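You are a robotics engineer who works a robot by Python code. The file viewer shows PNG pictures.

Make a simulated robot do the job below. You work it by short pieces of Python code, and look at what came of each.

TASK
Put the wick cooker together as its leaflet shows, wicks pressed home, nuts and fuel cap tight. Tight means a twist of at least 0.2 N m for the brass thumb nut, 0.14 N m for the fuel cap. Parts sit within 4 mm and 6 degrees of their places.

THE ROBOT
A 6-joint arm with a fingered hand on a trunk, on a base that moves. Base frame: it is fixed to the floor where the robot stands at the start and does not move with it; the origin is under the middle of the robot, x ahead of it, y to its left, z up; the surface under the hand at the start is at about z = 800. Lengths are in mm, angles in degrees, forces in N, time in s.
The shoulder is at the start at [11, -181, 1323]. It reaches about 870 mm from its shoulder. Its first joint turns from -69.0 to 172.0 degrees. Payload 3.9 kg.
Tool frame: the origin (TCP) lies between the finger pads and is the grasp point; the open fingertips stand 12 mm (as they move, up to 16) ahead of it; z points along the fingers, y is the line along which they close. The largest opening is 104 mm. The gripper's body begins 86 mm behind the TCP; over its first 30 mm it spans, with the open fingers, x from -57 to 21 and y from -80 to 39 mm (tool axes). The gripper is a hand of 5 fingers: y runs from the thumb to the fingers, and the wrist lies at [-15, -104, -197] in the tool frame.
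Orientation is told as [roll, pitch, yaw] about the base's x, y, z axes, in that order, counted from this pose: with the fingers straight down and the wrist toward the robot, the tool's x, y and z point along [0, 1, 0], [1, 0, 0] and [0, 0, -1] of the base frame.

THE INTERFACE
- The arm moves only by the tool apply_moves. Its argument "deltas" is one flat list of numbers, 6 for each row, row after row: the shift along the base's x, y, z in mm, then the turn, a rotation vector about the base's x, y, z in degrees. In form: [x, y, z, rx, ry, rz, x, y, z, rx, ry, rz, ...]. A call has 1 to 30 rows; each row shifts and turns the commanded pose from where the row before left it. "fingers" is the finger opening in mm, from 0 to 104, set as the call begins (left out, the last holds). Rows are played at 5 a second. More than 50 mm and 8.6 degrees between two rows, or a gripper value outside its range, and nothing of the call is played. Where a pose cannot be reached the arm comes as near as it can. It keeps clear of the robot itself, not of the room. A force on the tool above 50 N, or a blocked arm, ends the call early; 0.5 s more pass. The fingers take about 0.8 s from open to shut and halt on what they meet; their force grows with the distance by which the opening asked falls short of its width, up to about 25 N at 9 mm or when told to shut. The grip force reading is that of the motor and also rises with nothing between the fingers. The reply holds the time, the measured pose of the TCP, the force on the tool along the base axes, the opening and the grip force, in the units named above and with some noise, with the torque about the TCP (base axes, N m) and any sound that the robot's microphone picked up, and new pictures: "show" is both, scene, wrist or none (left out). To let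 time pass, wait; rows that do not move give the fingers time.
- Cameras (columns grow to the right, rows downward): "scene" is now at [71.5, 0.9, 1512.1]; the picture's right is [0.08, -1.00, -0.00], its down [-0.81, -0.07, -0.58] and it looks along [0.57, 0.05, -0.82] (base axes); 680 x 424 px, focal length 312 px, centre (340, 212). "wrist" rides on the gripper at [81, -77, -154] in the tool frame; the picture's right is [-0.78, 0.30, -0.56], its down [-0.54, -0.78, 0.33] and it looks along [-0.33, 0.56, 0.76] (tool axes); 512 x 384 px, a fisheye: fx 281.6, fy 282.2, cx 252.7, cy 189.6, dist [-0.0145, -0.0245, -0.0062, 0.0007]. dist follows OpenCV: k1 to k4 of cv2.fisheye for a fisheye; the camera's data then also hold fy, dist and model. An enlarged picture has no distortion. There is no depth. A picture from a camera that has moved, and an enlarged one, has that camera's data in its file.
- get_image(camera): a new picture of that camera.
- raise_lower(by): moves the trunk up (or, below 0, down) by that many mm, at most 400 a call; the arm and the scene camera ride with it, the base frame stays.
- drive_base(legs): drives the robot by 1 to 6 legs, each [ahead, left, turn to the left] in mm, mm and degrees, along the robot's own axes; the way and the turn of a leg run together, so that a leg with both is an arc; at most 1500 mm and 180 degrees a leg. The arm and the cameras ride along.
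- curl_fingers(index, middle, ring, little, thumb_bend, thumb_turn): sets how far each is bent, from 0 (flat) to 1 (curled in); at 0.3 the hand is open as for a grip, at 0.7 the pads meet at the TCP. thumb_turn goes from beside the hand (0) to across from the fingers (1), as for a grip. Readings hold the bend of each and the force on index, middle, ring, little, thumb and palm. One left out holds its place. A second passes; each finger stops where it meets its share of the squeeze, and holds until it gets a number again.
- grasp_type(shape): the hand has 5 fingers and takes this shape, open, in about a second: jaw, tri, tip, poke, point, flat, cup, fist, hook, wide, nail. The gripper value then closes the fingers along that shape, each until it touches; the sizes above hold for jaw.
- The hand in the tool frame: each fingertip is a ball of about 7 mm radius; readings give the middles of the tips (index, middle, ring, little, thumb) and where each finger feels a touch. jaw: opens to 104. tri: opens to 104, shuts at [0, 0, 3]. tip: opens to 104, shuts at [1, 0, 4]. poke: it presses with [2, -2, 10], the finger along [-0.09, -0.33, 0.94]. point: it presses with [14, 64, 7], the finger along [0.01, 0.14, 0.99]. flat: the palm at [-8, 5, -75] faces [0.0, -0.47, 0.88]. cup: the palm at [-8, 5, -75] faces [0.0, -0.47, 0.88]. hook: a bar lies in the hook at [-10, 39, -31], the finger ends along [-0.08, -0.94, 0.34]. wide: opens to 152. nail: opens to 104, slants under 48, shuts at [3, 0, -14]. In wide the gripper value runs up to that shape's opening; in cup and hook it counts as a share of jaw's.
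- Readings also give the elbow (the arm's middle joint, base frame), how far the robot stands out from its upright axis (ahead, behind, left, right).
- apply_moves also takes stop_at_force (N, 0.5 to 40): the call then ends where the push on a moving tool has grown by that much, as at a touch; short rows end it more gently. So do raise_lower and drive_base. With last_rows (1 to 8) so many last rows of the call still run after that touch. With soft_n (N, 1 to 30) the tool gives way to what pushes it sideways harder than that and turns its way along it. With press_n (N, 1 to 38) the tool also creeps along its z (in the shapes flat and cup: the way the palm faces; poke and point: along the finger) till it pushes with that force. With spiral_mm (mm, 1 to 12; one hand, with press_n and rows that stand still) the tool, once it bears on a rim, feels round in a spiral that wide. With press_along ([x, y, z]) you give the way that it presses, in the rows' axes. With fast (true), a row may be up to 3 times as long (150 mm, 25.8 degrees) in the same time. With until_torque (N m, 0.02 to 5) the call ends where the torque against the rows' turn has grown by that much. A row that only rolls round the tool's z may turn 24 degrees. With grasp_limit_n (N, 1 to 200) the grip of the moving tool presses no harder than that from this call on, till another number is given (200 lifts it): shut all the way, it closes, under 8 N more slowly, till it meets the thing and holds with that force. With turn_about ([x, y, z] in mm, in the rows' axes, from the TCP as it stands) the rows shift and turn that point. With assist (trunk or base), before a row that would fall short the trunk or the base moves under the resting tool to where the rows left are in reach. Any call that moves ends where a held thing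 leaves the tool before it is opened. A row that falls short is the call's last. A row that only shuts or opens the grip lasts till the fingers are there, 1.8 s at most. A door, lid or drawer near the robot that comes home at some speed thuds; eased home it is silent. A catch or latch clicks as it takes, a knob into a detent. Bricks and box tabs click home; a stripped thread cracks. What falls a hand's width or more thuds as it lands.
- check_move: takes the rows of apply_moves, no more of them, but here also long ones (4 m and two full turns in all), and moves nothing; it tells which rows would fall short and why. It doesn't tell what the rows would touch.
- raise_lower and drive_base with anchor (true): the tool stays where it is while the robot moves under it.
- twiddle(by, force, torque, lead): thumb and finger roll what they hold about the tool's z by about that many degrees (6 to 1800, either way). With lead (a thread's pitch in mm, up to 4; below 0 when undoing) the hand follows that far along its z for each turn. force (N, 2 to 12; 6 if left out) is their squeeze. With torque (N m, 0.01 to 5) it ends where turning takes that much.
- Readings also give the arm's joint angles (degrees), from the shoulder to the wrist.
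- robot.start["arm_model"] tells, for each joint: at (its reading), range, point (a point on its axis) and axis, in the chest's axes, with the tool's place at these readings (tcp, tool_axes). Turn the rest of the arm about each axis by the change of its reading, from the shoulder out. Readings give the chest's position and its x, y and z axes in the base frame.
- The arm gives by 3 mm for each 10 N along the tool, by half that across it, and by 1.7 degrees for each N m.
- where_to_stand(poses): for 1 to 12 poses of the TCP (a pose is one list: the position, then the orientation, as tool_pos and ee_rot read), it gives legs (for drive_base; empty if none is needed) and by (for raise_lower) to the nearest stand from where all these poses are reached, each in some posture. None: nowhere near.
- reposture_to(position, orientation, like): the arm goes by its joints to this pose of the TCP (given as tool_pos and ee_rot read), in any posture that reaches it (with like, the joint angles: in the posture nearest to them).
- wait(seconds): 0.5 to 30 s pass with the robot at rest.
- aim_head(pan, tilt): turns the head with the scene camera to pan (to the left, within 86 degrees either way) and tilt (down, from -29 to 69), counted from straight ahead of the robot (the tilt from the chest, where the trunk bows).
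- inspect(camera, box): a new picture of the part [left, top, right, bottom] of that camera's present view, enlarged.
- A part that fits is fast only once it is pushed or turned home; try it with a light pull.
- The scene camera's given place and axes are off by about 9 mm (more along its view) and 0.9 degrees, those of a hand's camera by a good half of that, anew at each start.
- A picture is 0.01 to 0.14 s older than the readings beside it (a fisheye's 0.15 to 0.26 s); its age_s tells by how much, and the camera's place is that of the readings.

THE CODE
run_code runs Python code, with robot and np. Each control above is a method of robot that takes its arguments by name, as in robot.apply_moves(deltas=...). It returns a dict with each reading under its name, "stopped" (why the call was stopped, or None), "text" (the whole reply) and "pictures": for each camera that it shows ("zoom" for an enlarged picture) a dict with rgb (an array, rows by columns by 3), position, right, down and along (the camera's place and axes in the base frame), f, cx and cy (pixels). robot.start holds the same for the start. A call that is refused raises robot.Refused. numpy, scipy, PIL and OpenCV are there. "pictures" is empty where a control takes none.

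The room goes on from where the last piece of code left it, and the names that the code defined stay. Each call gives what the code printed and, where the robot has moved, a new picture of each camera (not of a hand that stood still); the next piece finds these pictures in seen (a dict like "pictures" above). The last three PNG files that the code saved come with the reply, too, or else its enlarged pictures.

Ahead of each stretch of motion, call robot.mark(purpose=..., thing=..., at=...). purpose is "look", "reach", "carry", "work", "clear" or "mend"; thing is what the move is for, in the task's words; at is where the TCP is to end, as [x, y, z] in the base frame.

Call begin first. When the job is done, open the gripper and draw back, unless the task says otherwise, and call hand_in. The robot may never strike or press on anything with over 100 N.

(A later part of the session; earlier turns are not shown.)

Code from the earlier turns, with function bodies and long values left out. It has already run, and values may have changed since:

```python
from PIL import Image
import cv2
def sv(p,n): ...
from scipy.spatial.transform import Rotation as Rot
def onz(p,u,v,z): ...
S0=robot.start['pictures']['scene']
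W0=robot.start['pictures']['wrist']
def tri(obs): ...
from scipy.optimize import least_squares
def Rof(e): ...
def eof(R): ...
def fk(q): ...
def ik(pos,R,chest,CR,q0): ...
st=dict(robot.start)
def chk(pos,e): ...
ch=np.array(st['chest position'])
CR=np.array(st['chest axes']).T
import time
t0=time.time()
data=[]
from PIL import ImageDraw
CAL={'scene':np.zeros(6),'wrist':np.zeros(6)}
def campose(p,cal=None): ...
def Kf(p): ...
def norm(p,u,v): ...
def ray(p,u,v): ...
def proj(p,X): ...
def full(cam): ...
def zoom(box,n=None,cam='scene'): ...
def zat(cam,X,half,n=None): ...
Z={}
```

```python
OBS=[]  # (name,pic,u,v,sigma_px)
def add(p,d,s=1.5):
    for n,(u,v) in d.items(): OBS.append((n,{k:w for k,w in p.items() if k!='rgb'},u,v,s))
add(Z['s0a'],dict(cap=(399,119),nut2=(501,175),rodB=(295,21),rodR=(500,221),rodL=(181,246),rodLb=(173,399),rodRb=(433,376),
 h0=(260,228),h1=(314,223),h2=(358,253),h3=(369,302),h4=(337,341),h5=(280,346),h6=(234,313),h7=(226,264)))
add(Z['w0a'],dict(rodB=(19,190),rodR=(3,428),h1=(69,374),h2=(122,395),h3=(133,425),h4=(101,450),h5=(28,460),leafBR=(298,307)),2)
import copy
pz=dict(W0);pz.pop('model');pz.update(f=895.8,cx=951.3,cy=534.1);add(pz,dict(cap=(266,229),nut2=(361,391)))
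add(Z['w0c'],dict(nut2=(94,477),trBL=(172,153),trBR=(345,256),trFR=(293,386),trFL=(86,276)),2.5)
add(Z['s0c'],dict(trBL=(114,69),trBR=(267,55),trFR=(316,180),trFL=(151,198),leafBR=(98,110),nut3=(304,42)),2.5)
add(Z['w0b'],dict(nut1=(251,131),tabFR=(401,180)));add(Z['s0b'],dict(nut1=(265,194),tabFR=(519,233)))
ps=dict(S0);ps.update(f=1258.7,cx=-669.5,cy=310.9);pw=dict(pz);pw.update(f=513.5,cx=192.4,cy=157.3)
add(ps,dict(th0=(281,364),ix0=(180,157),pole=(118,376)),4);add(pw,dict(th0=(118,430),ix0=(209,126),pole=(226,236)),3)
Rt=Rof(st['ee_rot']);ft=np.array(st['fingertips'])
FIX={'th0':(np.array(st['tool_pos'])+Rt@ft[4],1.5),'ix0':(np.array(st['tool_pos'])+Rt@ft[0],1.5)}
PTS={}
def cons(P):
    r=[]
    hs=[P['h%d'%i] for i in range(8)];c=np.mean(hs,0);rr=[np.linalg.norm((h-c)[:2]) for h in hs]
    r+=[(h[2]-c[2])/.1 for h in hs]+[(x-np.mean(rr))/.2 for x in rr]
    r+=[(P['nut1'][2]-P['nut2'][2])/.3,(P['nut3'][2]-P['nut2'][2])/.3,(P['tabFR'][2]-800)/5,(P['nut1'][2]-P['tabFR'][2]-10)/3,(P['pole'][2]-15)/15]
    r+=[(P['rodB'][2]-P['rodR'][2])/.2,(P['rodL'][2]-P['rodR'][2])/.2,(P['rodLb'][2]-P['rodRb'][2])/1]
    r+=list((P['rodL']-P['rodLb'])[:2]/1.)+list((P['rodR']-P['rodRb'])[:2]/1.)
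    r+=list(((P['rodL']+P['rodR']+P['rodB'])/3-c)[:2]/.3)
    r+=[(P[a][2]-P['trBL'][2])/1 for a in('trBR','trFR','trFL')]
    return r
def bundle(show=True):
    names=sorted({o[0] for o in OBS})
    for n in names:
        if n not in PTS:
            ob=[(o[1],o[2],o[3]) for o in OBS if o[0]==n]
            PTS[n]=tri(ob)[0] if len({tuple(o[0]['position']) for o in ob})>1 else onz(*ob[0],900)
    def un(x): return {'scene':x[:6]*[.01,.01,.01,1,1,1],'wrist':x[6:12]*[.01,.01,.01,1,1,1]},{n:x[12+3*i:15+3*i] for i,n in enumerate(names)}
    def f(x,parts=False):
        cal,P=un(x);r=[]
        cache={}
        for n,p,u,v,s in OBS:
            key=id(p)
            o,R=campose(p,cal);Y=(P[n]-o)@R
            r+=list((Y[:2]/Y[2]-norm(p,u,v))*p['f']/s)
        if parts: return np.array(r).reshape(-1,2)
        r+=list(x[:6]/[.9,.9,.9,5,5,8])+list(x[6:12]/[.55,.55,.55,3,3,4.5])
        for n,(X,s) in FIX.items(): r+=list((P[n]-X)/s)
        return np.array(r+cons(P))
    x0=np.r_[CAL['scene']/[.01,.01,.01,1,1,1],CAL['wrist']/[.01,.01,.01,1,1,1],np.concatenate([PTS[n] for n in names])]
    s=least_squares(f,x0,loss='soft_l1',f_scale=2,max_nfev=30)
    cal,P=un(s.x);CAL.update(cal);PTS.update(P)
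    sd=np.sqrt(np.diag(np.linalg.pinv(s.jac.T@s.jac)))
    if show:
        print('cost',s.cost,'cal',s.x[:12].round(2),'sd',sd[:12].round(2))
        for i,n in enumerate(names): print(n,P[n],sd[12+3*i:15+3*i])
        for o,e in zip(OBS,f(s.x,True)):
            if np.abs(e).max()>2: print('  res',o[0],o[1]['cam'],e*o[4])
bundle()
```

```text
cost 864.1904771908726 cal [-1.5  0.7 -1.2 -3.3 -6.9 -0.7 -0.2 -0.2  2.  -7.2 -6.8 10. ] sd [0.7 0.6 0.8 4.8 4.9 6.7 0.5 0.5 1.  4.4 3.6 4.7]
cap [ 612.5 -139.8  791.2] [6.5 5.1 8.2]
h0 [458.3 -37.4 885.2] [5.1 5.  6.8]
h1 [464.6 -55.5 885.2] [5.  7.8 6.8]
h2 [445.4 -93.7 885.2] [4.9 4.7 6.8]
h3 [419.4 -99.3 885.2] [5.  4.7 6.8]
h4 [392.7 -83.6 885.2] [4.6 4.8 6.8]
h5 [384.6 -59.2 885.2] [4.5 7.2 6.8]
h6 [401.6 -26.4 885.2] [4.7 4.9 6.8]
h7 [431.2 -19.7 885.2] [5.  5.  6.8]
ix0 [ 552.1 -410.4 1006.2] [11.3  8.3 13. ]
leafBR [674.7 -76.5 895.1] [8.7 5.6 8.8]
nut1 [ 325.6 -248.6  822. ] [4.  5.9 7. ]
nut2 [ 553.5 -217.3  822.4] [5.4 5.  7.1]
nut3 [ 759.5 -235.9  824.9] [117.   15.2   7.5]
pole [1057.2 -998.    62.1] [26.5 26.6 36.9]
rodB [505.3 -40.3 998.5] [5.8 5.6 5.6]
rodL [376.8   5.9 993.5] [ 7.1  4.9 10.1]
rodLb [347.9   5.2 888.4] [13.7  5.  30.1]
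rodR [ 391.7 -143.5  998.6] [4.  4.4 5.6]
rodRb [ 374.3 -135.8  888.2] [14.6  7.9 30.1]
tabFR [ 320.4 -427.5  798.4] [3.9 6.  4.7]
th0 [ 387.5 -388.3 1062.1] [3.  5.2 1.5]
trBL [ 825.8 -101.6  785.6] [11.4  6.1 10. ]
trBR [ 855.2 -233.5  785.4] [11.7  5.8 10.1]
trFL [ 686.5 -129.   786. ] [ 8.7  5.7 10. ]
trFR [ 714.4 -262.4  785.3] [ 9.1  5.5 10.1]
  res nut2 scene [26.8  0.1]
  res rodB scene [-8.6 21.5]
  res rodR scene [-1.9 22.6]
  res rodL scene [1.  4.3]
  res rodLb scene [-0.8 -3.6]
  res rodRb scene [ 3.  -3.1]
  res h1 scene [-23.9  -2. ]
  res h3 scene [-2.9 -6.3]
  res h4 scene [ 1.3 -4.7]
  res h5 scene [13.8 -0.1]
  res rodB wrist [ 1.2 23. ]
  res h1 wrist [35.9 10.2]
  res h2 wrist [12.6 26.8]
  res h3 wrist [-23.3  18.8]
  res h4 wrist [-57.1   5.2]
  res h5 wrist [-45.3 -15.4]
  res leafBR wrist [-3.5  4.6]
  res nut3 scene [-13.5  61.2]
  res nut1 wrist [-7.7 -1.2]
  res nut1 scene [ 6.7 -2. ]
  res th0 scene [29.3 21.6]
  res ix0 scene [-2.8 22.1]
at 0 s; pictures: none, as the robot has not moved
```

```python
CAL['scene']=np.zeros(6);CAL['wrist']=np.zeros(6)
for n in sorted({o[0] for o in OBS}):
    ob=[(o[1],o[2],o[3]) for o in OBS if o[0]==n]
    z=890 if n[0]=='h' else 810
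    print(n,[(o[0]['cam'],onz(*o,z)[:2]) for o in ob], tri(ob) if len({o[0]['cam'] for o in ob})>1 else '')
print(FIX)
for k,p in Z.items(): print(k,p['f'],p['cx'],p['cy'],p.get('fy'))
```

```text
cap [('scene', array([ 605.3, -133.2])), ('wrist', array([ 591.8, -152. ]))] (array([ 612.9, -138.8,  787.4]), array([7.9, 7.9]))
h0 [('scene', array([459., -35.]))] 
h1 [('scene', array([464.9, -66.1])), ('wrist', array([444.4, -44.5]))] (array([442. , -64.4, 918. ]), array([4.7, 4.7]))
h2 [('scene', array([446.7, -91.2])), ('wrist', array([449.1, -76.8]))] (array([442.7, -88.4, 902.8]), array([3.3, 3.3]))
h3 [('scene', array([415.5, -96.8])), ('wrist', array([ 429.1, -102.9]))] (array([427.4, -97.4, 877.2]), array([4.5, 4.5]))
h4 [('scene', array([390. , -78.8])), ('wrist', array([ 399., -108.]))] (array([404.8, -84.2, 855.8]), array([2.6, 2.6]))
h5 [('scene', array([384.4, -47.9])), ('wrist', array([372. , -89.8]))] (array([384.9, -57.3, 859.6]), array([15.2, 15.2]))
h6 [('scene', array([402.5, -22.1]))] 
h7 [('scene', array([433.4, -16.4]))] 
ix0 [('scene', array([ 755.7, -573.6])), ('wrist', array([ 713.2, -507.2]))] (array([ 571.8, -426.4,  988.2]), array([7.7, 7.7]))
leafBR [('wrist', array([759.4,  -9.5])), ('scene', array([759.7, -85.2]))] (array([676.4, -74.8, 895.7]), array([0.5, 0.5]))
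nut1 [('wrist', array([ 312.5, -263.2])), ('scene', array([ 329.8, -241.8]))] (array([ 321.6, -252.9,  806. ]), array([13.7, 13.7]))
nut2 [('scene', array([ 563.7, -199.8])), ('wrist', array([ 549.9, -220.7])), ('wrist', array([ 550. , -220.3]))] (array([ 568.6, -210.7,  782.7]), array([12.6,  6.4,  6.2]))
nut3 [('scene', array([ 852.1, -257.8]))] 
pole [('scene', array([ 554.5, -474.7])), ('wrist', array([ 606.4, -569. ]))] (array([1056.5, -999.2,   64. ]), array([21.8, 21.8]))
rodB [('scene', array([689.4, -60.3])), ('wrist', array([631.6, 225.7]))] (array([ 503.4,  -42.7, 1015.1]), array([4.2, 4.2]))
rodL [('scene', array([491.,  11.]))] 
rodLb [('scene', array([384.4,   9. ]))] 
rodR [('scene', array([ 526.9, -196.2])), ('wrist', array([390.8,  -0.5]))] (array([ 387.6, -144.9, 1006.1]), array([11.3, 11.3]))
rodRb [('scene', array([ 412.1, -146.8]))] 
tabFR [('wrist', array([ 309.6, -443.5])), ('scene', array([ 316.6, -410.6]))] (array([ 315.8, -434. ,  795.9]), array([15.1, 15.1]))
th0 [('scene', array([ 572.8, -584.3])), ('wrist', array([ 405. , -525.7]))] (array([ 385. , -383.2, 1069.5]), array([13.6, 13.6]))
trBL [('wrist', array([ 793.2, -114. ])), ('scene', array([807.4, -98.6]))] (array([ 823.1, -101.2,  788.2]), array([4.9, 4.9]))
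trBR [('wrist', array([ 821.8, -239.5])), ('scene', array([ 834. , -225.5]))] (array([ 858.7, -233.5,  782. ]), array([3.8, 3.8]))
trFL [('wrist', array([ 661.9, -140.9])), ('scene', array([ 670.8, -124.9]))] (array([ 683.6, -129.2,  787.8]), array([4.7, 4.7]))
trFR [('wrist', array([ 684.8, -269.9])), ('scene', array([ 698.9, -251.4]))] (array([ 720.8, -263.7,  775. ]), array([7.1, 7.1]))
{'th0': (array([ 383.1, -404.3, 1062.6]), 1.5), 'ix0': (array([ 499.1, -397.7, 1062.4]), 1.5)}
s0a 1258.7 138.1 149.4 None
w0a 226.2 484.8 484.8 None
w0b 238.9 512.1 -0.6 None
w0c 680.0 542.7 586.2 None
s0b 1016.7 -116.6 -107.6 None
s0c 1201.5 -84.0 296.8 None
w0d 700.5 1057.2 359.9 None
at 0 s; pictures: none, as the robot has not moved
```

```python
OBS=[(('h%d'%(int(o[0][1])-1),)+o[1:] if o[0][0]=='h' and o[1]['cam']=='wrist' else o) for o in OBS]
PTS.clear();bundle()
```

```text
cost 2157.0000060879916 cal [-0.7  0.5 -0.2 -1.5 -0.8 -4.1 -0.2  0.2  1.9 -4.9 -7.   2.5] sd [0.5 0.6 0.7 4.5 3.6 6.5 0.5 0.5 0.9 3.7 2.9 3.5]
cap [ 614.  -137.8  790.2] [5.8 5.  7.3]
h0 [454.3 -37.7 892. ] [3.8 4.6 4.8]
h1 [459.4 -68.9 892. ] [3.7 4.5 4.8]
h2 [441.2 -94.2 892. ] [3.6 4.4 4.8]
h3 [410.1 -99.6 891.7] [3.4 4.4 4.8]
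h4 [384.1 -81.2 892.2] [3.3 4.4 4.8]
h5 [378.9 -49.9 892. ] [3.4 4.5 4.8]
h6 [397.2 -24.3 892. ] [3.6 4.6 4.8]
h7 [427.8 -18.9 892. ] [3.8 4.7 4.8]
ix0 [ 568.1 -423.8  991.2] [17.1 12.5 18. ]
leafBR [675.9 -75.7 895.9] [7.6 5.2 7.8]
nut1 [ 323.1 -249.3  800.9] [3.4 4.7 5.5]
nut2 [ 565.  -210.2  801. ] [4.4 4.6 5.5]
nut3 [ 752.  -226.6  885.7] [544.2 182.5 502.6]
pole [1056.5 -998.9   63.5] [26.9 27.2 38. ]
rodB [ 501.2  -41.7 1003.9] [4.7 5.1 4.3]
rodL [422.9   7.  919.6] [ 87.7   4.9 146.7]
rodLb [343.1   6.4 897.4] [19.8  4.8 44.1]
rodR [ 387.  -143.3 1003.5] [2.8 4.1 4.3]
rodRb [ 367.3 -132.4  897.3] [21.3 10.4 44.1]
tabFR [ 316.9 -431.2  794.3] [3.1 5.9 5. ]
th0 [ 384.2 -387.9 1067.6] [1.6 4.8 3.5]
trBL [ 824.6 -101.9  785.5] [10.   5.8  8.5]
trBR [ 858.5 -234.1  785.1] [10.7  5.5  8.6]
trFL [ 684.6 -129.2  787. ] [7.6 5.3 8.5]
trFR [ 720.3 -263.7  779.5] [8.7 5.2 9.3]
  res cap scene [-3.6  0.6]
  res nut2 scene [6.3 0.1]
  res rodB scene [-7.3 19.1]
  res rodR scene [-0.4 19.3]
  res rodL scene [ 0.6 -3.2]
  res rodLb scene [-0.9 -4.5]
  res rodRb scene [ 1.8 -3.4]
  res rodB wrist [ 2.5 27.2]
  res leafBR wrist [-2.4  6.7]
  res nut2 wrist [-0.7 -4.5]
  res trBL wrist [-1.1  8.5]
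  res trFL wrist [0.2 8.8]
  res leafBR scene [-2.4 -6.2]
  res nut3 scene [-7.1  9.6]
  res nut1 wrist [ 0.3 -3.1]
  res tabFR wrist [-1.9 -3.6]
  res nut1 scene [1.2 6.6]
  res tabFR scene [8.5 0.7]
  res th0 scene [35.5  7.2]
  res ix0 scene [-6.6 10.6]
  res ix0 wrist [ 8.2 -2.3]
at 0 s; pictures: none, as the robot has not moved
```

```python
def bundle(show=True,loss='soft_l1',only=None):
    names=sorted({o[0] for o in OBS})
    for n in names:
        if n not in PTS:
            ob=[(o[1],o[2],o[3]) for o in OBS if o[0]==n]
            PTS[n]=tri(ob)[0] if len({tuple(o[0]['position']) for o in ob})>1 else onz(*ob[0],900)
    ni={n:i for i,n in enumerate(names)}
    I=np.array([ni[o[0]] for o in OBS]);cam=np.array([o[1]['cam']=='wrist' for o in OBS]).astype(int)
    z={'scene':np.zeros(6),'wrist':np.zeros(6)}
    O=np.array([campose(o[1],z)[0] for o in OBS]);RR=np.array([campose(o[1],z)[1] for o in OBS])
    N=np.array([norm(o[1],o[2],o[3]) for o in OBS]);Wt=np.array([o[1]['f']/o[4] for o in OBS])
    sc=np.array([.01,.01,.01,1,1,1])
    def f(x,parts=False):
        c=x[:12].reshape(2,6)*sc;P=x[12:].reshape(-1,3)
        Y=np.einsum('ni,nij->nj',P[I]-O,RR)-c[cam,3:]
        Y=np.einsum('ni,nij->nj',Y,Rot.from_rotvec(c[:,:3]).as_matrix()[cam])
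        r=(Y[:,:2]/Y[:,2:]-N)*Wt[:,None]
        if parts: return r
        Pd={n:P[i] for n,i in ni.items()}
        r=list(r.ravel())+list(x[:6]/[.9,.9,.9,5,5,8])+list(x[6:12]/[.55,.55,.55,3,3,4.5])
        for n,(X,s) in FIX.items():
            if n in Pd: r+=list((Pd[n]-X)/s)
        return np.array(r+cons(Pd))
    x0=np.r_[CAL['scene']/sc,CAL['wrist']/sc,np.concatenate([PTS[n] for n in names])]
    s=least_squares(f,x0,max_nfev=50)
    if loss!='linear': s=least_squares(f,s.x,loss=loss,f_scale=2,max_nfev=50)
    CAL['scene']=s.x[:6]*sc;CAL['wrist']=s.x[6:12]*sc
    for n,i in ni.items(): PTS[n]=s.x[12+3*i:15+3*i].copy()
    sd=np.sqrt(np.diag(np.linalg.pinv(s.jac.T@s.jac)))
    if show:
        print('cost',s.cost,'cal',s.x[:12].round(2),'sd',sd[:12].round(2))
        for i,n in enumerate(names):
            if only is None or n in only: print(n,PTS[n],sd[12+3*i:15+3*i])
        for o,e in zip(OBS,f(s.x,True)):
            if np.abs(e).max()>2: print('  res',o[0],o[1]['cam'],e*o[4])
PTS['nut3']=np.array([852,-258,808.]);PTS['rodL']=np.array([370,6,1004.]);PTS['rodLb']=np.array([370,6,850.])
bundle()
```

```text
cost 42.473929329191066 cal [-0.5  1.7 -0.3 12.9  6.9 -9.8 -0.7  1.9 -0.3 -0.2 -0.3  3.9] sd [0.4 0.5 0.5 5.6 3.1 6.3 0.4 0.5 0.5 1.4 1.6 2.8]
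cap [ 595.  -163.7  808.6] [3.9 3.1 5.3]
h0 [446.3 -61.9 893.9] [2.7 3.8 4. ]
h1 [451.4 -92.7 893.9] [2.6 3.5 4. ]
h2 [ 433.5 -117.9  893.9] [2.5 3.2 4. ]
h3 [ 402.4 -123.2  893.9] [2.4 3.2 4. ]
h4 [ 376.8 -104.9  893.9] [2.4 3.4 4. ]
h5 [371.6 -74.2 893.9] [2.4 3.7 4. ]
h6 [389.8 -48.7 893.9] [2.6 3.9 4. ]
h7 [420.3 -43.4 893.9] [2.7 3.9 4. ]
ix0 [ 500.  -397.4 1063. ] [1.4 1.3 1.4]
leafBR [ 654.5 -101.6  909.8] [5.8 3.9 5.7]
nut1 [ 317.5 -271.8  808.4] [2.3 2.4 4.7]
nut2 [ 553.5 -231.1  808.4] [3.2 2.6 4.7]
nut3 [ 844.6 -291.6  808.4] [7.2 4.  4.7]
pole [ 1087.6 -1074.     14.4] [13.4 14.  14.9]
rodB [ 495.9  -66.2 1016.8] [3.  3.8 2.9]
rodL [ 356.3  -16.4 1016.7] [2.7 4.2 2.9]
rodLb [356.5 -17.6 846.1] [2.8 4.3 4.9]
rodR [ 383.3 -167.9 1016.7] [2.2 2.8 2.9]
rodRb [ 383.2 -167.6  846.1] [2.3 2.9 4.9]
tabFR [ 309.5 -453.   796. ] [2.4 2.9 4.4]
th0 [ 382.5 -403.8 1062.7] [1.3 1.3 1.4]
trBL [ 790.3 -129.7  814.3] [7.  4.1 5.8]
trBR [ 818.4 -254.3  814.6] [7.5 3.5 5.9]
trFL [ 659.2 -155.5  814.2] [5.2 3.5 5.8]
trFR [ 684.1 -281.6  814.4] [5.5 2.9 5.9]
  res rodB scene [-3.   2.2]
  res rodR scene [ 8.2 -0.2]
  res rodR wrist [-3.8 -6.2]
at 0 s; pictures: none, as the robot has not moved
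```

```python
X,res=tri([(Z['s0b'],497,366),(Z['w0b'],417,175)]);print('bar',X,res)
X2,res=tri([(Z['s0b'],553,383),(Z['w0b'],433,185)]);print('checker',X2,res)
zb=X2[2]
print('bg corners',onz(Z['s0b'],213,359,zb),onz(Z['w0b'],153,457,zb),onz(Z['w0b'],472,368,zb),onz(Z['w0b'],500,166,zb))
print('table front',onz(S0,0,370,798),onz(S0,150,356,798),onz(S0,450,325,798))
print('legs',onz(S0,147,390,0),onz(S0,85,350,0))
for d in data:
    if d[2]==900 and (d[5][1]<20 or d[5][1]>40): 
        _,_,pts=fk(d[5]);print(d[:5],'elbow',pts[3].round(0),'wr',pts[5].round(0),d[5].round(0))
Z['s0w']=zoom([215,270,315,340],'a.png');Z['s0t']=zoom([205,235,315,305],'b.png');zoom([303,65,345,98],'c.png');
```

```text
bar [ 287.3 -586.9  483.9] [0.1 0.1]
checker [ 277.2 -639.1  479. ] [0.9 0.9]
bg corners [ 273.6 -321.6  479. ] [ -86.7 -395.8  479. ] [ -14.  -896.2  479. ] [ 364.9 -825.3  479. ]
table front [108.9 681.8 798. ] [158.4 388.2 798. ] [ 273.1 -253.7  798. ]
legs [137.1 790.8   0. ] [ 267.8 1133.5    0. ]
(650, 0, 900, 0, False) elbow [ 271.  -48. -200.] wr [ 575.  -11. -223.] [ 43. -23.   0.  43. -29. -53.  21.]
(650, -100, 900, 0, True) elbow [ 266.  -97. -228.] wr [ 575. -110. -222.] [ 39. -14.   0.  55. -16. -59.   9.]
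(650, -200, 900, 0, True) elbow [ 269. -159. -238.] wr [ 575. -210. -222.] [ 39.  -3.   0.  60.  -4. -61.   2.]
(650, -300, 900, 0, True) elbow [ 276. -222. -227.] wr [ 575. -310. -222.] [ 41.   8.   0.  56.   9. -60.  -5.]
(650, -400, 900, 0, True) elbow [ 294. -277. -187.] wr [ 575. -410. -221.] [ 48.  18.   0.  42.  21. -55. -16.]
(550, -100, 900, 0, False) elbow [ 175.  -66. -281.] wr [ 475. -110. -223.] [ 20. -20.   0.  86. -20. -69.   2.]
(550, -200, 900, 0, True) elbow [ 180. -151. -299.] wr [ 475. -210. -222.] [ 20.  -5.   0.  90.  -5. -73.  -0.]
(550, -300, 900, 0, True) elbow [ 179. -242. -293.] wr [ 475. -310. -222.] [ 20.  11.   0.  89.  11. -72.  -0.]
(450, -200, 900, 0, False) elbow [  91. -139. -325.] wr [ 375. -210. -223.] [  4.  -7.   0. 112.  -6. -78.  -3.]
(450, -300, 900, 0, True) elbow [  79. -273. -314.] wr [ 375. -310. -222.] [  2.  17.   0. 111.  14. -75.   6.]
(450, -500, 900, 0, True) elbow [  70. -431. -209.] wr [ 375. -510. -222.] [  0.  50.   0.  91.  49. -54.   1.]
(450, -600, 900, 0, True) elbow [ 110. -442. -184.] wr [ 375. -610. -221.] [ 12.  53.   0.  69.  64. -54. -21.]
(350, -200, 900, 0, False) elbow [  -5. -121. -323.] wr [ 275. -210. -223.] [-13. -10.   0. 129.  -6. -78.  -6.]
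(350, -400, 900, 0, False) elbow [ -18. -475. -131.] wr [ 275. -410. -222.] [-35.  64.   0. 119.  25. -40.  43.]
(350, -600, 900, 0, False) elbow [  94. -504.   13.] wr [ 275. -610. -222.] [-47.  98.   0.  85. 135.  -8. -37.]
(250, -200, 900, 0, False) elbow [-106.  -95. -286.] wr [ 175. -210. -224.] [-32. -14.   0. 142.  -5. -72. -12.]
(250, -300, 900, 0, False) elbow [-118. -405. -180.] wr [ 175. -310. -223.] [-48.  44.   0. 138.   4. -52.  41.]
(650, 0, 900, 40, True) elbow [ 300.  -85. -184.] wr [ 609.  -74. -223.] [ 49. -16.   0.  42.   9. -60. -33.]
(650, -100, 900, 40, True) elbow [ 299. -141. -204.] wr [ 609. -174. -222.] [ 46.  -6.   0.  50.  18. -67. -39.]
(650, -200, 900, 40, True) elbow [ 305. -202. -197.] wr [ 609. -274. -222.] [ 48.   4.   0.  48.  29. -69. -46.]
(650, -300, 900, 40, True) elbow [ 329. -256. -142.] wr [ 609. -374. -221.] [ 58.  14.   0.  28.  39. -65. -60.]
(550, 0, 900, 40, False) elbow [ 201.  -50. -260.] wr [ 509.  -74. -223.] [ 26. -23.   0.  79.   0. -76. -35.]
(550, -100, 900, 40, True) elbow [ 206. -126. -281.] wr [ 509. -174. -223.] [ 25.  -9.   0.  86.  14. -81. -37.]
(550, -200, 900, 40, True) elbow [ 208. -212. -283.] wr [ 509. -274. -222.] [ 25.   6.   0.  86.  29. -82. -38.]
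(550, -300, 900, 40, True) elbow [ 208. -290. -261.] wr [ 509. -374. -222.] [ 27.  20.   0.  80.  43. -80. -42.]
(450, -100, 900, 40, False) elbow [ 119. -102. -312.] wr [ 409. -174. -223.] [  9. -13.   0. 109.  10. -89. -39.]
(450, -200, 900, 40, True) elbow [ 113. -230. -318.] wr [ 409. -274. -222.] [  8.   9.   0. 110.  31. -87. -32.]
(450, -400, 900, 40, True) elbow [ 100. -408. -228.] wr [ 409. -474. -222.] [  7.  44.   0.  93.  68. -70. -40.]
(450, -500, 900, 40, True) elbow [ 129. -429. -194.] wr [ 409. -574. -221.] [ 16.  50.   0.  72.  78. -73. -57.]
(350, -100, 900, 40, False) elbow [  31.  -65. -311.] wr [ 309. -174. -223.] [ -7. -20.   0. 127.   7. -92. -45.]
(350, -200, 900, 40, True) elbow [  10. -259. -319.] wr [ 309. -274. -223.] [-11.  14.   0. 129.  33. -84. -27.]
(350, -300, 900, 40, True) elbow [  -2. -427. -213.] wr [ 309. -374. -222.] [-19.  49.   0. 124.  56. -59. -18.]
(350, -400, 900, 40, False) elbow [  29. -499.  -76.] wr [ 309. -474. -222.] [-30.  77.   0. 112.  86. -33. -30.]
(350, -500, 900, 40, False) elbow [  42. -501.  -69.] wr [ 309. -574. -222.] [-23.  79.   0.  92. 112. -42. -59.]
(350, -600, 900, 40, False) elbow [  77. -478. -131.] wr [ 309. -674. -221.] [  3.  66.   0.  62. 103. -69. -75.]
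(550, 0, 900, 80, True) elbow [ 263.  -93. -230.] wr [ 576. -101. -223.] [ 39. -15.   0.  64.  23. -91. -69.]
(550, -100, 900, 80, True) elbow [ 265. -159. -242.] wr [ 576. -201. -222.] [ 38.  -3.   0.  68.  34. -96. -72.]
(550, -200, 900, 80, True) elbow [ 270. -227. -232.] wr [ 576. -301. -222.] [ 39.   9.   0.  65.  44. -98. -77.]
(550, -300, 900, 80, True) elbow [ 285. -283. -196.] wr [ 576. -401. -221.] [ 46.  19.   0.  51.  50. -97. -87.]
(450, 0, 900, 80, False) elbow [ 172.  -57. -279.] wr [ 476. -101. -223.] [  20.  -21.    0.   93.   16. -103.  -70.]
(450, -100, 900, 80, True) elbow [ 176. -151. -300.] wr [ 476. -201. -223.] [  19.   -5.    0.   98.   33. -106.  -66.]
(450, -200, 900, 80, True) elbow [ 172. -254. -293.] wr [ 476. -301. -222.] [  19.   13.    0.   97.   51. -103.  -65.]
(350, -100, 900, 80, False) elbow [  86. -138. -325.] wr [ 376. -201. -223.] [   3.   -7.    0.  119.   32. -112.  -65.]
(350, -300, 900, 80, True) elbow [  60. -409. -234.] wr [ 376. -401. -222.] [ -2.  45.   0. 111.  79. -86. -63.]
(350, -400, 900, 80, False) elbow [  66. -453. -181.] wr [ 376. -501. -222.] [ -1.  56.   0.  96.  92. -83. -77.]
(350, -500, 900, 80, False) elbow [ 100. -454. -170.] wr [ 376. -601. -221.] [ 10.  57.   0.  73.  93. -93. -93.]
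(250, -100, 900, 80, False) elbow [  -9. -114. -321.] wr [ 276. -201. -223.] [ -14.  -11.    0.  136.   29. -114.  -70.]
(250, -300, 900, 80, False) elbow [  95. -504.   15.] wr [ 276. -401. -223.] [-45.  98.   0. 126. 111. -25. -70.]
(250, -500, 900, 80, False) elbow [  84. -505.    8.] wr [ 276. -601. -222.] [ -42.   96.    0.   85.  147.  -56. -116.]
(250, -600, 900, 80, False) elbow [  69. -485. -118.] wr [ 276. -701. -221.] [  -0.   69.    0.   57.  106.  -93. -114.]
at 0 s; pictures: a.png, b.png, c.png
```

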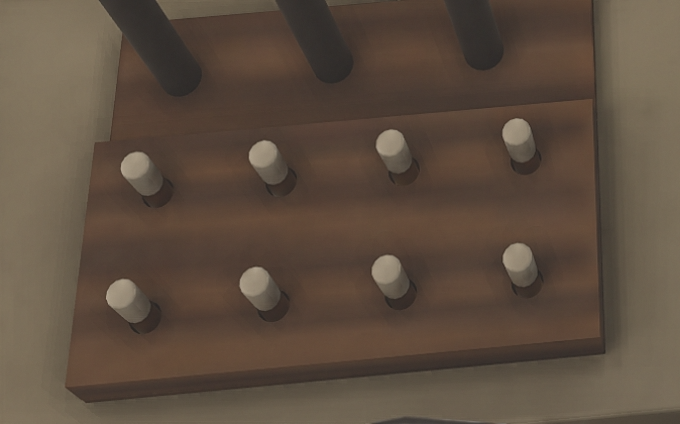

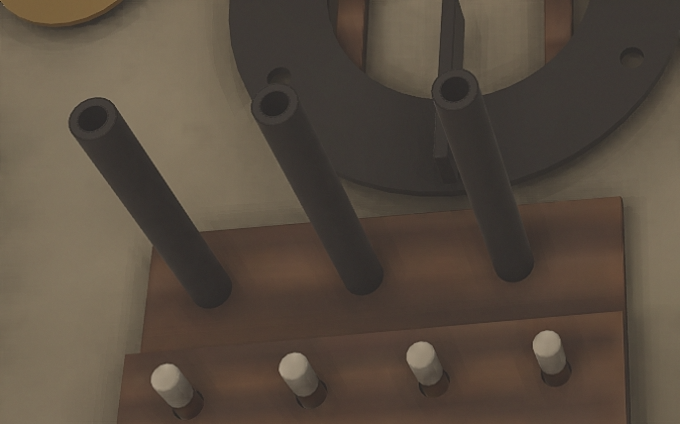

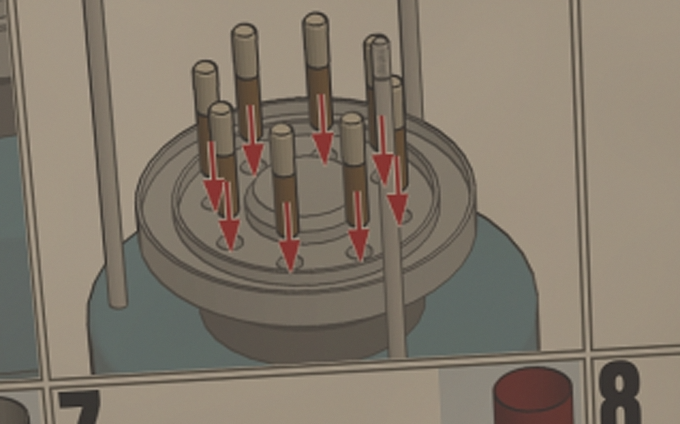

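```python
def height(p,base,top,zb):
    B=onz(p,*base,zb);o,d=ray(p,*top)
    t=np.dot((B-o)[:2],d[:2])/np.dot(d[:2],d[:2]);T=o+t*d
    return B,T
p=Z['s0w']
print('block',height(p,(86,402),(66,386),798),height(p,(605,353),(600,338),798))
for zb in (818,):
    for b,t in [((156,192),(136,164)),((281,181),(263,153)),((404,171),(391,142)),((526,160),(517,131)),((146,318),(121,292)),((273,306),(254,280)),((401,295),(387,268)),((527,283),(517,256))]:
        print(*height(p,b,t,zb))
p=Z['s0t']
for b,t in [((212,291),(92,118)),((364,278),(274,104)),((514,264),(455,89))]: print(*height(p,b,t,808))
```

```text
block (array([209.2, 246.5, 798. ]), array([209.1, 246.5, 821.4])) (array([241.,  62., 798.]), array([240.9,  62.4, 818.6]))
[280.6 234.9 818. ] [281.  234.5 847. ]
[288.5 189.4 818. ] [288.3 189.6 848.1]
[295.9 144.2 818. ] [296.  144.2 848.4]
[303.8  99.1 818. ] [303.8  99.2 848.4]
[235.1 226.1 818. ] [235.1 226.1 850. ]
[242.9 181.7 818. ] [243.  181.6 849.3]
[250.4 136.4 818. ] [250.5 136.2 849.9]
[258.3  91.5 818. ] [258.2  91.7 850.1]
[328.8 240.5 808. ] [327.8 241.6 957.5]
[339.  182.3 808. ] [337.9 183.7 957.1]
[349.5 124.3 808. ] [348.9 125.7 955.9]
at 0 s; pictures: none, as the robot has not moved
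```

```python
ENV={}
def setenv():
    for n in('rodB','rodL','rodR'): ENV[n]=(PTS[n][:2].copy(),4,PTS[n][2])
setenv()
C=np.mean([PTS['h%d'%i] for i in range(8)],0);print(C)
ENV['burner']=(C[:2],77,905);ENV['tank']=(C[:2],106,847)
print('inner',height(Z['s0a'],(229,170),(236,100),798),'outer',height(Z['s0c'],(405,376),(440,314),798))
print('box',onz(Z['s0a'],317,67,798),'leaf',height(S0,(228,175),(200,38),910))
ENV['inner']=(np.array([570,-52.]),28,890);ENV['outer']=(np.array([562,-325.]),57,890)
for i,t in enumerate([(328.8,240.5),(339,182.3),(349.5,124.3)]): ENV['tube%d'%i]=(np.array(t),8,958)
for i,y in enumerate(np.linspace(-75,270,8)): ENV['leaf%d'%i]=(np.array([685-(y+75)*.176,y]),30,1200)
def cyl_d(P,c,r,top):
    dr=np.linalg.norm(P[:,:2]-c,axis=1)-r;dz=P[:,2]-top
    return np.where((dr>0)&(dz>0),np.hypot(dr,dz),np.maximum(dr,dz))
def handsph(gap=30):
    S=[]
    for t in np.linspace(0,1,5):
        S.append([0,-(gap/2+7)*(1-t)-38*t,3-80*t,8+9*t])
        for x in(8,-11,-28,-45):
            S.append([x,(gap/2+7)*(1-t)**2+ (34+gap*.15)*(1-(1-t)**2) ,3-(60*t) -(0 if x>-40 else 15),8+2*t])
    for x in(8,-18,-44):
        for y,z in((26,-75),(10,-95),(-15,-105),(-42,-105),(-65,-118),(-5,-120),(-40,-140)): S.append([x,y,z,15])
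    S+=[[-15,-70,-160,42],[-15,-104,-197,52],[81,-77,-154,30],[70,-88,-175,25],[40,-95,-185,22]]
    return np.array(S,float)
def clear(pos,R,chest=None,CR_=None,q0=None,gap=30,skip=(),arm=True):
    H=handsph(gap);P=H[:,:3]@R.T+pos;r=H[:,3];lab=['hand']*(len(H)-5)+['wrist']*2+['cam']*3;q=None;e=0
    if arm:
        chest=np.array(st['chest position']) if chest is None else chest;CR_=np.array(st['chest axes']).T if CR_ is None else CR_
        q,e=ik(pos,R,chest,CR_,[20,10,0,90,20,-70,-20] if q0 is None else q0);pts=fk(q)[2]@CR_.T+chest
        A=np.linspace(pts[3],pts[5],10);P=np.r_[P,A];r=np.r_[r,np.linspace(62,48,10)];lab+=['fore']*10
    out=[]
    for n,(c,rr,top) in ENV.items():
        if n in skip: continue
        d=cyl_d(P,c,rr,top)-r;i=d.argmin();out.append((round(d[i]),n,lab[i]))
    return sorted(out)[:3],q,e
for yaw in(0,30,45,60,75):
    for z in (813,900):
        print(yaw,z,*clear(np.array([595,-164,z]),Rof([0,0,yaw]),gap=50))
```

```text
[411.5 -83.4 893.9]
inner (array([549.6, -47.1, 798. ]), array([549.7, -45.9, 877.5])) outer (array([ 522.9, -330. ,  798. ]), array([ 524.7, -327.3,  872.5]))
box [ 645.8 -108.1  798. ] leaf (array([575.1, 307.7, 910. ]), array([ 596.4,  267.1, 1243.6]))
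0 813 [(-48, 'rodR', 'fore'), (-6, 'rodB', 'cam'), (39, 'burner', 'cam')] [ 26.9  -7.4   0.   62.   -9.3 -51.9   4.4] 1.3766718469956847e-13
0 900 [(9, 'rodR', 'fore'), (14, 'rodB', 'cam'), (54, 'leaf0', 'hand')] [ 27.7  -8.7   0.   77.3  -9.3 -67.9   2.1] 1.4378881718217947e-11
30 813 [(-18, 'rodR', 'fore'), (33, 'burner', 'cam'), (33, 'rodB', 'cam')] [ 31.2  -1.2   0.   60.1  19.  -59.5 -34.7] 6.8543376442175195e-12
30 900 [(16, 'rodR', 'fore'), (43, 'rodB', 'cam'), (44, 'leaf0', 'hand')] [ 31.3  -1.5   0.   75.9  16.6 -74.5 -29.4] 2.835450690544212e-13
45 813 [(0, 'rodR', 'fore'), (35, 'outer', 'hand'), (38, 'burner', 'cam')] [ 36.3   1.3   0.   53.2  29.6 -64.6 -52.5] 2.6293341486808973e-13
45 900 [(25, 'rodR', 'fore'), (46, 'leaf0', 'hand'), (58, 'inner', 'hand')] [ 35.1   1.4   0.   70.9  27.1 -79.2 -44.3] 2.6596043499665956e-13
60 813 [(18, 'rodR', 'fore'), (38, 'outer', 'hand'), (41, 'leaf0', 'hand')] [ 44.6   2.9   0.   39.3  37.  -68.6 -70.9] 4.4662020449644035e-13
60 900 [(39, 'rodR', 'fore'), (41, 'leaf0', 'hand'), (52, 'inner', 'hand')] [ 40.5   3.2   0.   62.5  34.6 -84.2 -59.5] 6.241950036869466e-14
75 813 [(30, 'leaf0', 'hand'), (37, 'inner', 'hand'), (44, 'outer', 'hand')] [ 56.2   3.3   0.   17.9  40.6 -68.5 -90.9] 8.462943609864565
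75 900 [(30, 'leaf0', 'hand'), (47, 'inner', 'hand'), (55, 'rodR', 'fore')] [ 48.    3.9   0.   49.6  38.6 -88.5 -75.6] 4.199884719636747e-13
at 0 s; pictures: none, as the robot has not moved
```

```python
from scipy.interpolate import PchipInterpolator
LOG=[]
def upd(r,show=True):
    global st
    st={**st,**{k:v for k,v in r.items() if k!='pictures'}};LOG.append(st)
    if show: print('t',r.get('clock'),'pos',r['tool_pos'],'rot',r['ee_rot'],'F',r['wrist_force'],'M',r['moment'],'gap',r['finger_gap'],'ff',r.get('finger forces'),'STOP' if r['stopped'] else '',r['stopped'] or '', r.get('sound','') or '')
    return r
def P_(): return np.array(st['tool_pos'],float)
def R_(): return Rof(st['ee_rot'])
def path(wps,step=40,rstep=7,ease=True):
    # wps: list of (pos, euler or None); smooth path from the present pose
    ps=[P_()];Rs=[Rot.from_matrix(R_())]
    for p,e in wps:
        ps.append(np.array(p,float));Rs.append(Rs[-1] if e is None else Rot.from_matrix(Rof(e) if np.ndim(e)==1 else e))
    rv=np.array([(r*Rs[0].inv()).as_rotvec(degrees=True) for r in Rs]);ps=np.array(ps)
    seg=np.maximum(np.linalg.norm(np.diff(ps,axis=0),axis=1)/step,np.linalg.norm(np.diff(rv,axis=0),axis=1)/rstep)+1e-6
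    s=np.r_[0,np.cumsum(seg)];I=PchipInterpolator(s,np.c_[ps,rv])
    ss=np.linspace(0,s[-1],400);V=I(ss);d=np.maximum(np.linalg.norm(np.diff(V[:,:3],axis=0),axis=1)/step,np.linalg.norm(np.diff(V[:,3:],axis=0),axis=1)/rstep)+1e-9
    a=np.r_[0,np.cumsum(d)];L=a[-1]
    n=int(np.ceil(L+(1 if ease and L>1.5 else 0)-1e-3));n=max(n,1)
    w=np.ones(n)
    if ease and n>=3: w[0]=w[-1]=.5
    V=I(np.interp(np.r_[0,np.cumsum(w)]/w.sum()*L,a,ss))
    Q=[Rot.from_rotvec(v[3:],degrees=True)*Rs[0] for v in V]
    rows=[np.r_[V[i+1,:3]-V[i,:3],(Q[i+1]*Q[i].inv()).as_rotvec(degrees=True)] for i in range(n)]
    return np.array(rows),[(V[i,:3],Q[i].as_matrix()) for i in range(1,n+1)]
def flat(rows): return [round(float(x),3) for x in np.array(rows).ravel()]
def test(wps,gap=30,skip=(),**k):
    rows,poses=path(wps,**k);q=st['joint angles'];worst={}
    for p,R in poses:
        c,q,e=clear(p,R,q0=q,gap=gap,skip=skip)
        for d,n,l in c:
            if (n,l) not in worst or d<worst[(n,l)]: worst[(n,l)]=d
    tx=robot.check_move(deltas=flat(rows[:30]))['text'].split('\n')[0]
    w=sorted((d,n,l) for (n,l),d in worst.items())
    print(len(rows),'rows;',tx[:300],'; clear',w[:4],'q',q.round(0));return tx.startswith('every'),w[0][0]
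def go(wps,step=40,rstep=7,ease=True,hold=0,**k):
    rows,_=path(wps,step,rstep,ease)
    if hold: rows=np.r_[rows,np.zeros((hold,6))]
    for i in range(0,len(rows),30):
        r=upd(robot.apply_moves(deltas=flat(rows[i:i+30]),**k))
        if r['stopped']: break
    return r
robot.mark(purpose='reach',thing='fuel cap',at=[595,-164,813])
r=upd(robot.grasp_type(shape='tip'));print(r['text'])
w=[([520,-250,1070],[0,0,45])]
ok,c=test(w,gap=100)
if ok and c>15: r=go(w,fingers=56);print(r['text'])
```

```text
t 0.9 pos [441.5, -403.8, 1065.1] rot [0.2, 0.0, 0.0] F [-0.2, -0.3, -0.3] M [0.03, 0.03, 0.03] gap 103.3 ff [0.0, 0.1, 0.0, 0.1, 0.0, 0.0]   
clock: 0.9
tool_pos: [441.5, -403.8, 1065.1]
ee_rot: [0.2, 0.0, 0.0]
wrist_force: [-0.2, -0.3, -0.3]
moment: [0.03, 0.03, 0.03]
finger_gap: 103.3
gripper_force: 0.0
shape: tip
bend: [0.31, 0.9, 0.92, 0.92, 0.3, 0.97]
finger forces: [0.0, 0.1, 0.0, 0.1, 0.0, 0.0]
fingertips: [[0.0, 58.0, 2.8], [-9.2, -4.0, -41.6], [-25.1, -7.5, -49.5], [-36.1, -9.5, -56.0], [-0.9, -58.1, 2.7]]
joint angles: [-1.5, 69.1, 0.0, 122.3, 52.0, -67.7, 32.7]
elbow: [39.8, -492.6, 1205.3]
trunk travel left (down, up): [-425.0, 32.0]
robot x, y, heading: [1.6, -0.8, -0.1]
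stands out: [509.0, 284.0, 284.0, 573.0]
chest position: [-28.7, -5.5, 1322.3]
chest axes: [[1.0, 0.0, -0.0036], [0.0, 1.0, 0.0038], [0.0036, -0.0038, 1.0]]
head pan, tilt: [4.8, 54.6]
8 rows; every row is in reach ; clear [(145, 'leaf0', 'hand'), (146, 'rodB', 'hand'), (149, 'rodR', 'fore'), (154, 'rodR', 'hand')] q [  33.   20.    0.  105.   48. -105.  -25.]
t 3.7 pos [521.5, -248.5, 1071.4] rot [-0.1, 0.1, 45.0] F [-0.3, -0.2, 0.3] M [-0.02, -0.03, -0.02] gap 55.7 ff [0.0, 0.1, 0.0, 0.0, 0.1, 0.0]   
clock: 3.7
tool_pos: [521.5, -248.5, 1071.4]
ee_rot: [-0.1, 0.1, 45.0]
wrist_force: [-0.3, -0.2, 0.3]
moment: [-0.02, -0.03, -0.02]
finger_gap: 55.7
gripper_force: 0.1
shape: tip
bend: [0.48, 0.93, 0.95, 0.96, 0.49, 1.0]
finger forces: [0.0, 0.1, 0.0, 0.0, 0.1, 0.0]
fingertips: [[0.1, 35.5, 3.7], [-8.7, -4.6, -48.0], [-25.3, -6.3, -54.5], [-35.6, -9.2, -62.4], [-0.4, -35.8, 2.6]]
joint angles: [33.9, 19.7, 0.0, 105.2, 46.8, -105.8, -25.4]
elbow: [206.7, -294.8, 1079.3]
joints allow a turn about the tool's z of: [130.0, -30.0]
trunk travel left (down, up): [-425.0, 32.0]
robot x, y, heading: [1.6, -0.8, -0.1]
stands out: [581.0, 284.0, 284.0, 385.0]
chest position: [-28.0, -4.1, 1321.3]
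chest axes: [[1.0, 0.0001, -0.0046], [0.0, 1.0, 0.0027], [0.0046, -0.0027, 1.0]]
head pan, tilt: [4.8, 54.6]
at 4 s; pictures: scene, wrist
```

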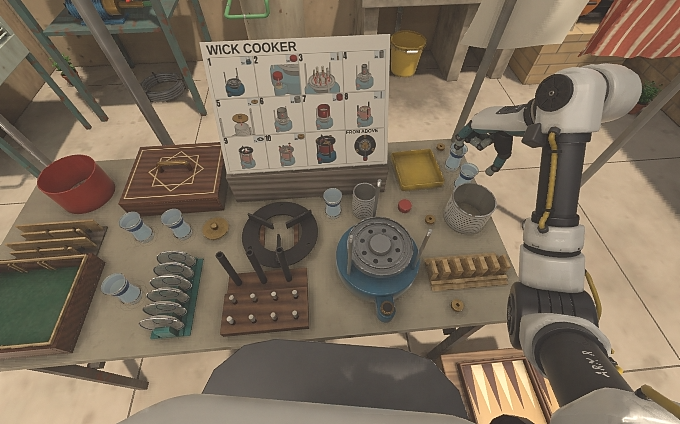

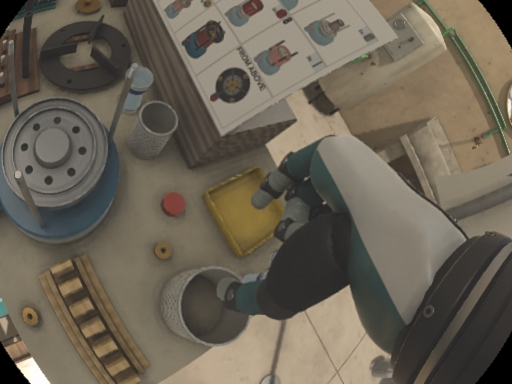

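```python
def over(p,n,pts=None,circ=(),scale=1):
    im=Image.fromarray(p['rgb']).resize((p['rgb'].shape[1]*scale,p['rgb'].shape[0]*scale),Image.BICUBIC);d=ImageDraw.Draw(im);o,R=campose(p)
    for k,X in (PTS if pts is None else pts).items():
        if (np.array(X)-o)@R[:,2]<20: continue
        u,v=(proj(p,X)+.5)*scale-.5
        if 0<u<im.size[0] and 0<v<im.size[1]:
            d.line([u-3,v,u+3,v],fill=(0,255,0));d.line([u,v-3,u,v+3],fill=(0,255,0));d.text((u+5,v+3),str(k),fill=(255,255,0))
    for c,r in circ:
        a=np.linspace(0,2*np.pi,60);uv=(proj(p,np.array(c)+r*np.c_[np.cos(a),np.sin(a),0*a])+.5)*scale-.5
        for u,v in uv: d.point((u,v),fill=(0,255,255))
    im.save(n)
Z['w1a']=zoom([0,95,115,210],None,'wrist');over(Z['w1a'],'a.png')
Z['w1b']=zoom([130,180,215,265],None,'wrist');over(Z['w1b'],'b.png')
Z['w1c']=zoom([95,50,190,165],None,'wrist');over(Z['w1c'],'c.png')
```

```text
at 4 s; pictures: a.png, b.png, c.png
```

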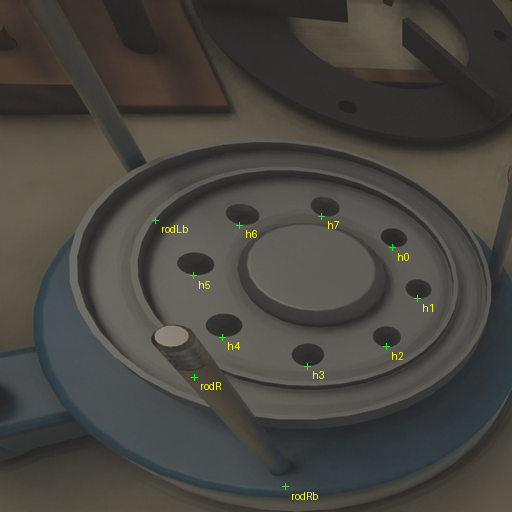

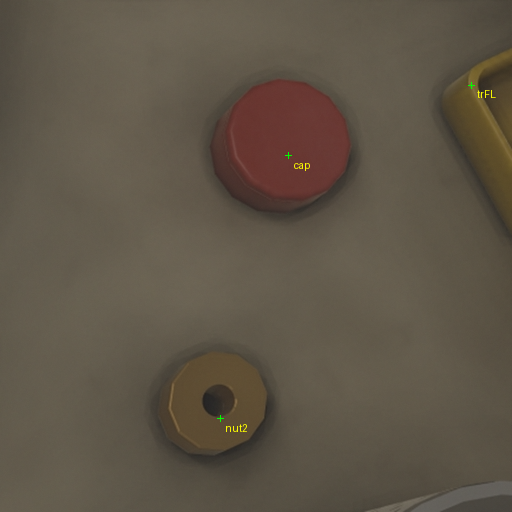

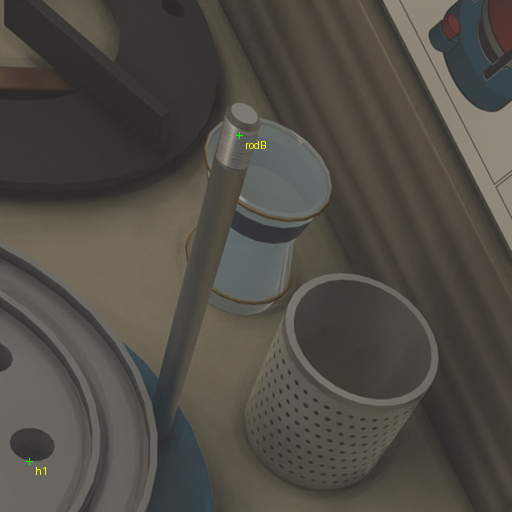

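```python
from scipy import ndimage as ndi
def blob(p,u,v,r,dark=True,frac=.5):
    g=ndi.gaussian_filter(p['rgb'].astype(float).mean(2),.8)
    if not dark: g=255-g
    H,W=g.shape;yy,xx=np.mgrid[:H,:W];d=np.hypot(xx-u,yy-v)
    lo=np.percentile(g[d<r*.5],70);hi=np.median(g[(d>r*1.35)&(d<r*1.7)])
    m=(g<lo+(hi-lo)*frac)&(d<r*1.7);L,_=ndi.label(m);ls=L[(d<r*.5)&m]
    m=ndi.binary_fill_holes(L==np.bincount(ls).argmax())
    c=max(cv2.findContours(m.astype(np.uint8),cv2.RETR_EXTERNAL,cv2.CHAIN_APPROX_NONE)[0],key=len)
    (x,y),(a,b),_=cv2.fitEllipse(c);return (x,y),(a,b)
def blobs(p,d,r,show=True,**k):
    out={}
    for n,(u,v) in d.items():
        c,ab=blob(p,u,v,r,**k);out[n]=c
        if show: print(n,np.array(c),np.array(ab),end='; ')
    if show: print()
    return out
OBS=[o for o in OBS if not(o[0][0]=='h' and o[1]['cam']=='scene')]
add(Z['s0a'],blobs(Z['s0a'],dict(h0=(260,228),h1=(314,223),h2=(358,253),h3=(369,302),h4=(337,341),h5=(280,346),h6=(234,313),h7=(226,264)),10),1)
add(Z['w1a'],blobs(Z['w1a'],dict(h0=(394,237),h1=(418,289),h2=(387,337),h3=(308,355),h4=(224,325),h5=(196,264),h6=(242,214),h7=(325,207)),15),1)
add(Z['w1a'],dict(rodR=(171,336)));add(Z['w1a'],dict(rodRb=(281,466)),3)
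add(Z['w1b'],dict(cap=(289,139),nut2=(219,400)));add(Z['w1c'],dict(rodB=(243,114),inner=(362,339)))
add(Z['s0a'],dict(inner=(236,67)))
OBS=[(o[:4]+(8,) if o[0] in('th0','ix0') else o) for o in OBS]
bundle()
Z['w1d']=zoom([0,280,80,360],None,'wrist');over(Z['w1d'],'a.png')
Z['w1e']=zoom([0,0,110,110],None,'wrist');over(Z['w1e'],'b.png')
Z['w1f']=zoom([150,150,350,350],None,'wrist');over(Z['w1f'],'c.png',{i:P_()+R_()@np.array(f) for i,f in enumerate(st['fingertips'])})
```

```text
h0 [259.5 227.2] [15.9 18.9]; h1 [313. 223.] [15.9 18.7]; h2 [358.2 253.1] [16.1 19.4]; h3 [368.9 302. ] [16.6 20.4]; h4 [336.8 341.3] [17.4 20.3]; h5 [279.9 346.1] [18. 20.]; h6 [234.1 313.1] [17.4 19.8]; h7 [226.6 263.7] [16.3 19.3]; 
h0 [393.5 237.3] [16.8 25.2]; h1 [418.  288.5] [17.5 24.9]; h2 [386.3 336.3] [19.3 26.7]; h3 [307.5 354.3] [21.3 31.2]; h4 [223.7 324.9] [22.3 35.5]; h5 [195.3 263.4] [21.3 36.1]; h6 [242. 214.] [19.4 32.6]; h7 [324.6 206.2] [17.6 28.2]; 
cost 69.00682340356336 cal [ -0.8   1.2  -0.   11.5   5.6 -17.2  -0.1   0.7  -0.4   1.2   1.4  -1.6] sd [0.3 0.4 0.4 3.6 2.5 4.7 0.3 0.3 0.4 1.6 1.3 2.1]
cap [ 588.1 -158.3  815.2] [3.4 1.6 5.4]
h0 [440.6 -56.8 899.7] [1.8 2.  4.2]
h1 [445.8 -87.6 899.7] [1.8 1.8 4.2]
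h2 [ 427.6 -113.2  899.7] [1.6 1.5 4.2]
h3 [ 396.7 -118.4  899.7] [1.3 1.4 4.2]
h4 [ 371.1 -100.3  899.7] [1.1 1.5 4.2]
h5 [365.9 -69.4 899.7] [1.2 1.8 4.2]
h6 [384.1 -43.8 899.7] [1.3 2.1 4.2]
h7 [415.  -38.6 899.7] [1.6 2.2 4.2]
inner [569.5 -40.4 883.6] [3.3 2.6 4.8]
ix0 [ 499.4 -397.4 1062.5] [1.4 1.4 1.4]
leafBR [647.6 -96.6 916.2] [5.5 2.7 5.8]
nut1 [ 312.4 -267.1  812.7] [1.1 1.1 5. ]
nut2 [ 547.9 -225.4  812.7] [2.8 1.2 5. ]
nut3 [ 837.8 -285.6  812.7] [6.9 3.4 5. ]
pole [ 1079.8 -1060.2    14.8] [12.5 12.5 14.9]
rodB [ 491.   -63.1 1024.5] [2.3 2.2 3.1]
rodL [ 350.8  -12.5 1024.4] [1.4 2.5 3.2]
rodLb [350.3 -13.  855.3] [1.5 2.5 5. ]
rodR [ 375.8 -159.8 1024.4] [1.1 1.1 3.1]
rodRb [ 376.  -160.4  855.5] [1.2 1.2 4.9]
tabFR [ 305.  -448.9  798.1] [1.6 2.6 4.5]
th0 [ 381.8 -404.2 1062.4] [1.4 1.3 1.4]
trBL [ 781.6 -123.4  821.7] [6.4 2.8 5.8]
trBR [ 808.9 -247.3  822. ] [6.9 2.7 5.8]
trFL [ 651.5 -149.8  821.5] [4.7 2.2 5.8]
trFR [ 676.  -275.2  821.7] [5.1 2.1 5.8]
  res rodR wrist [-33.8 -14.1]
  res leafBR wrist [-2.3  4. ]
  res rodR wrist [1.8 4.5]
at 4 s; pictures: a.png, b.png, c.png
```

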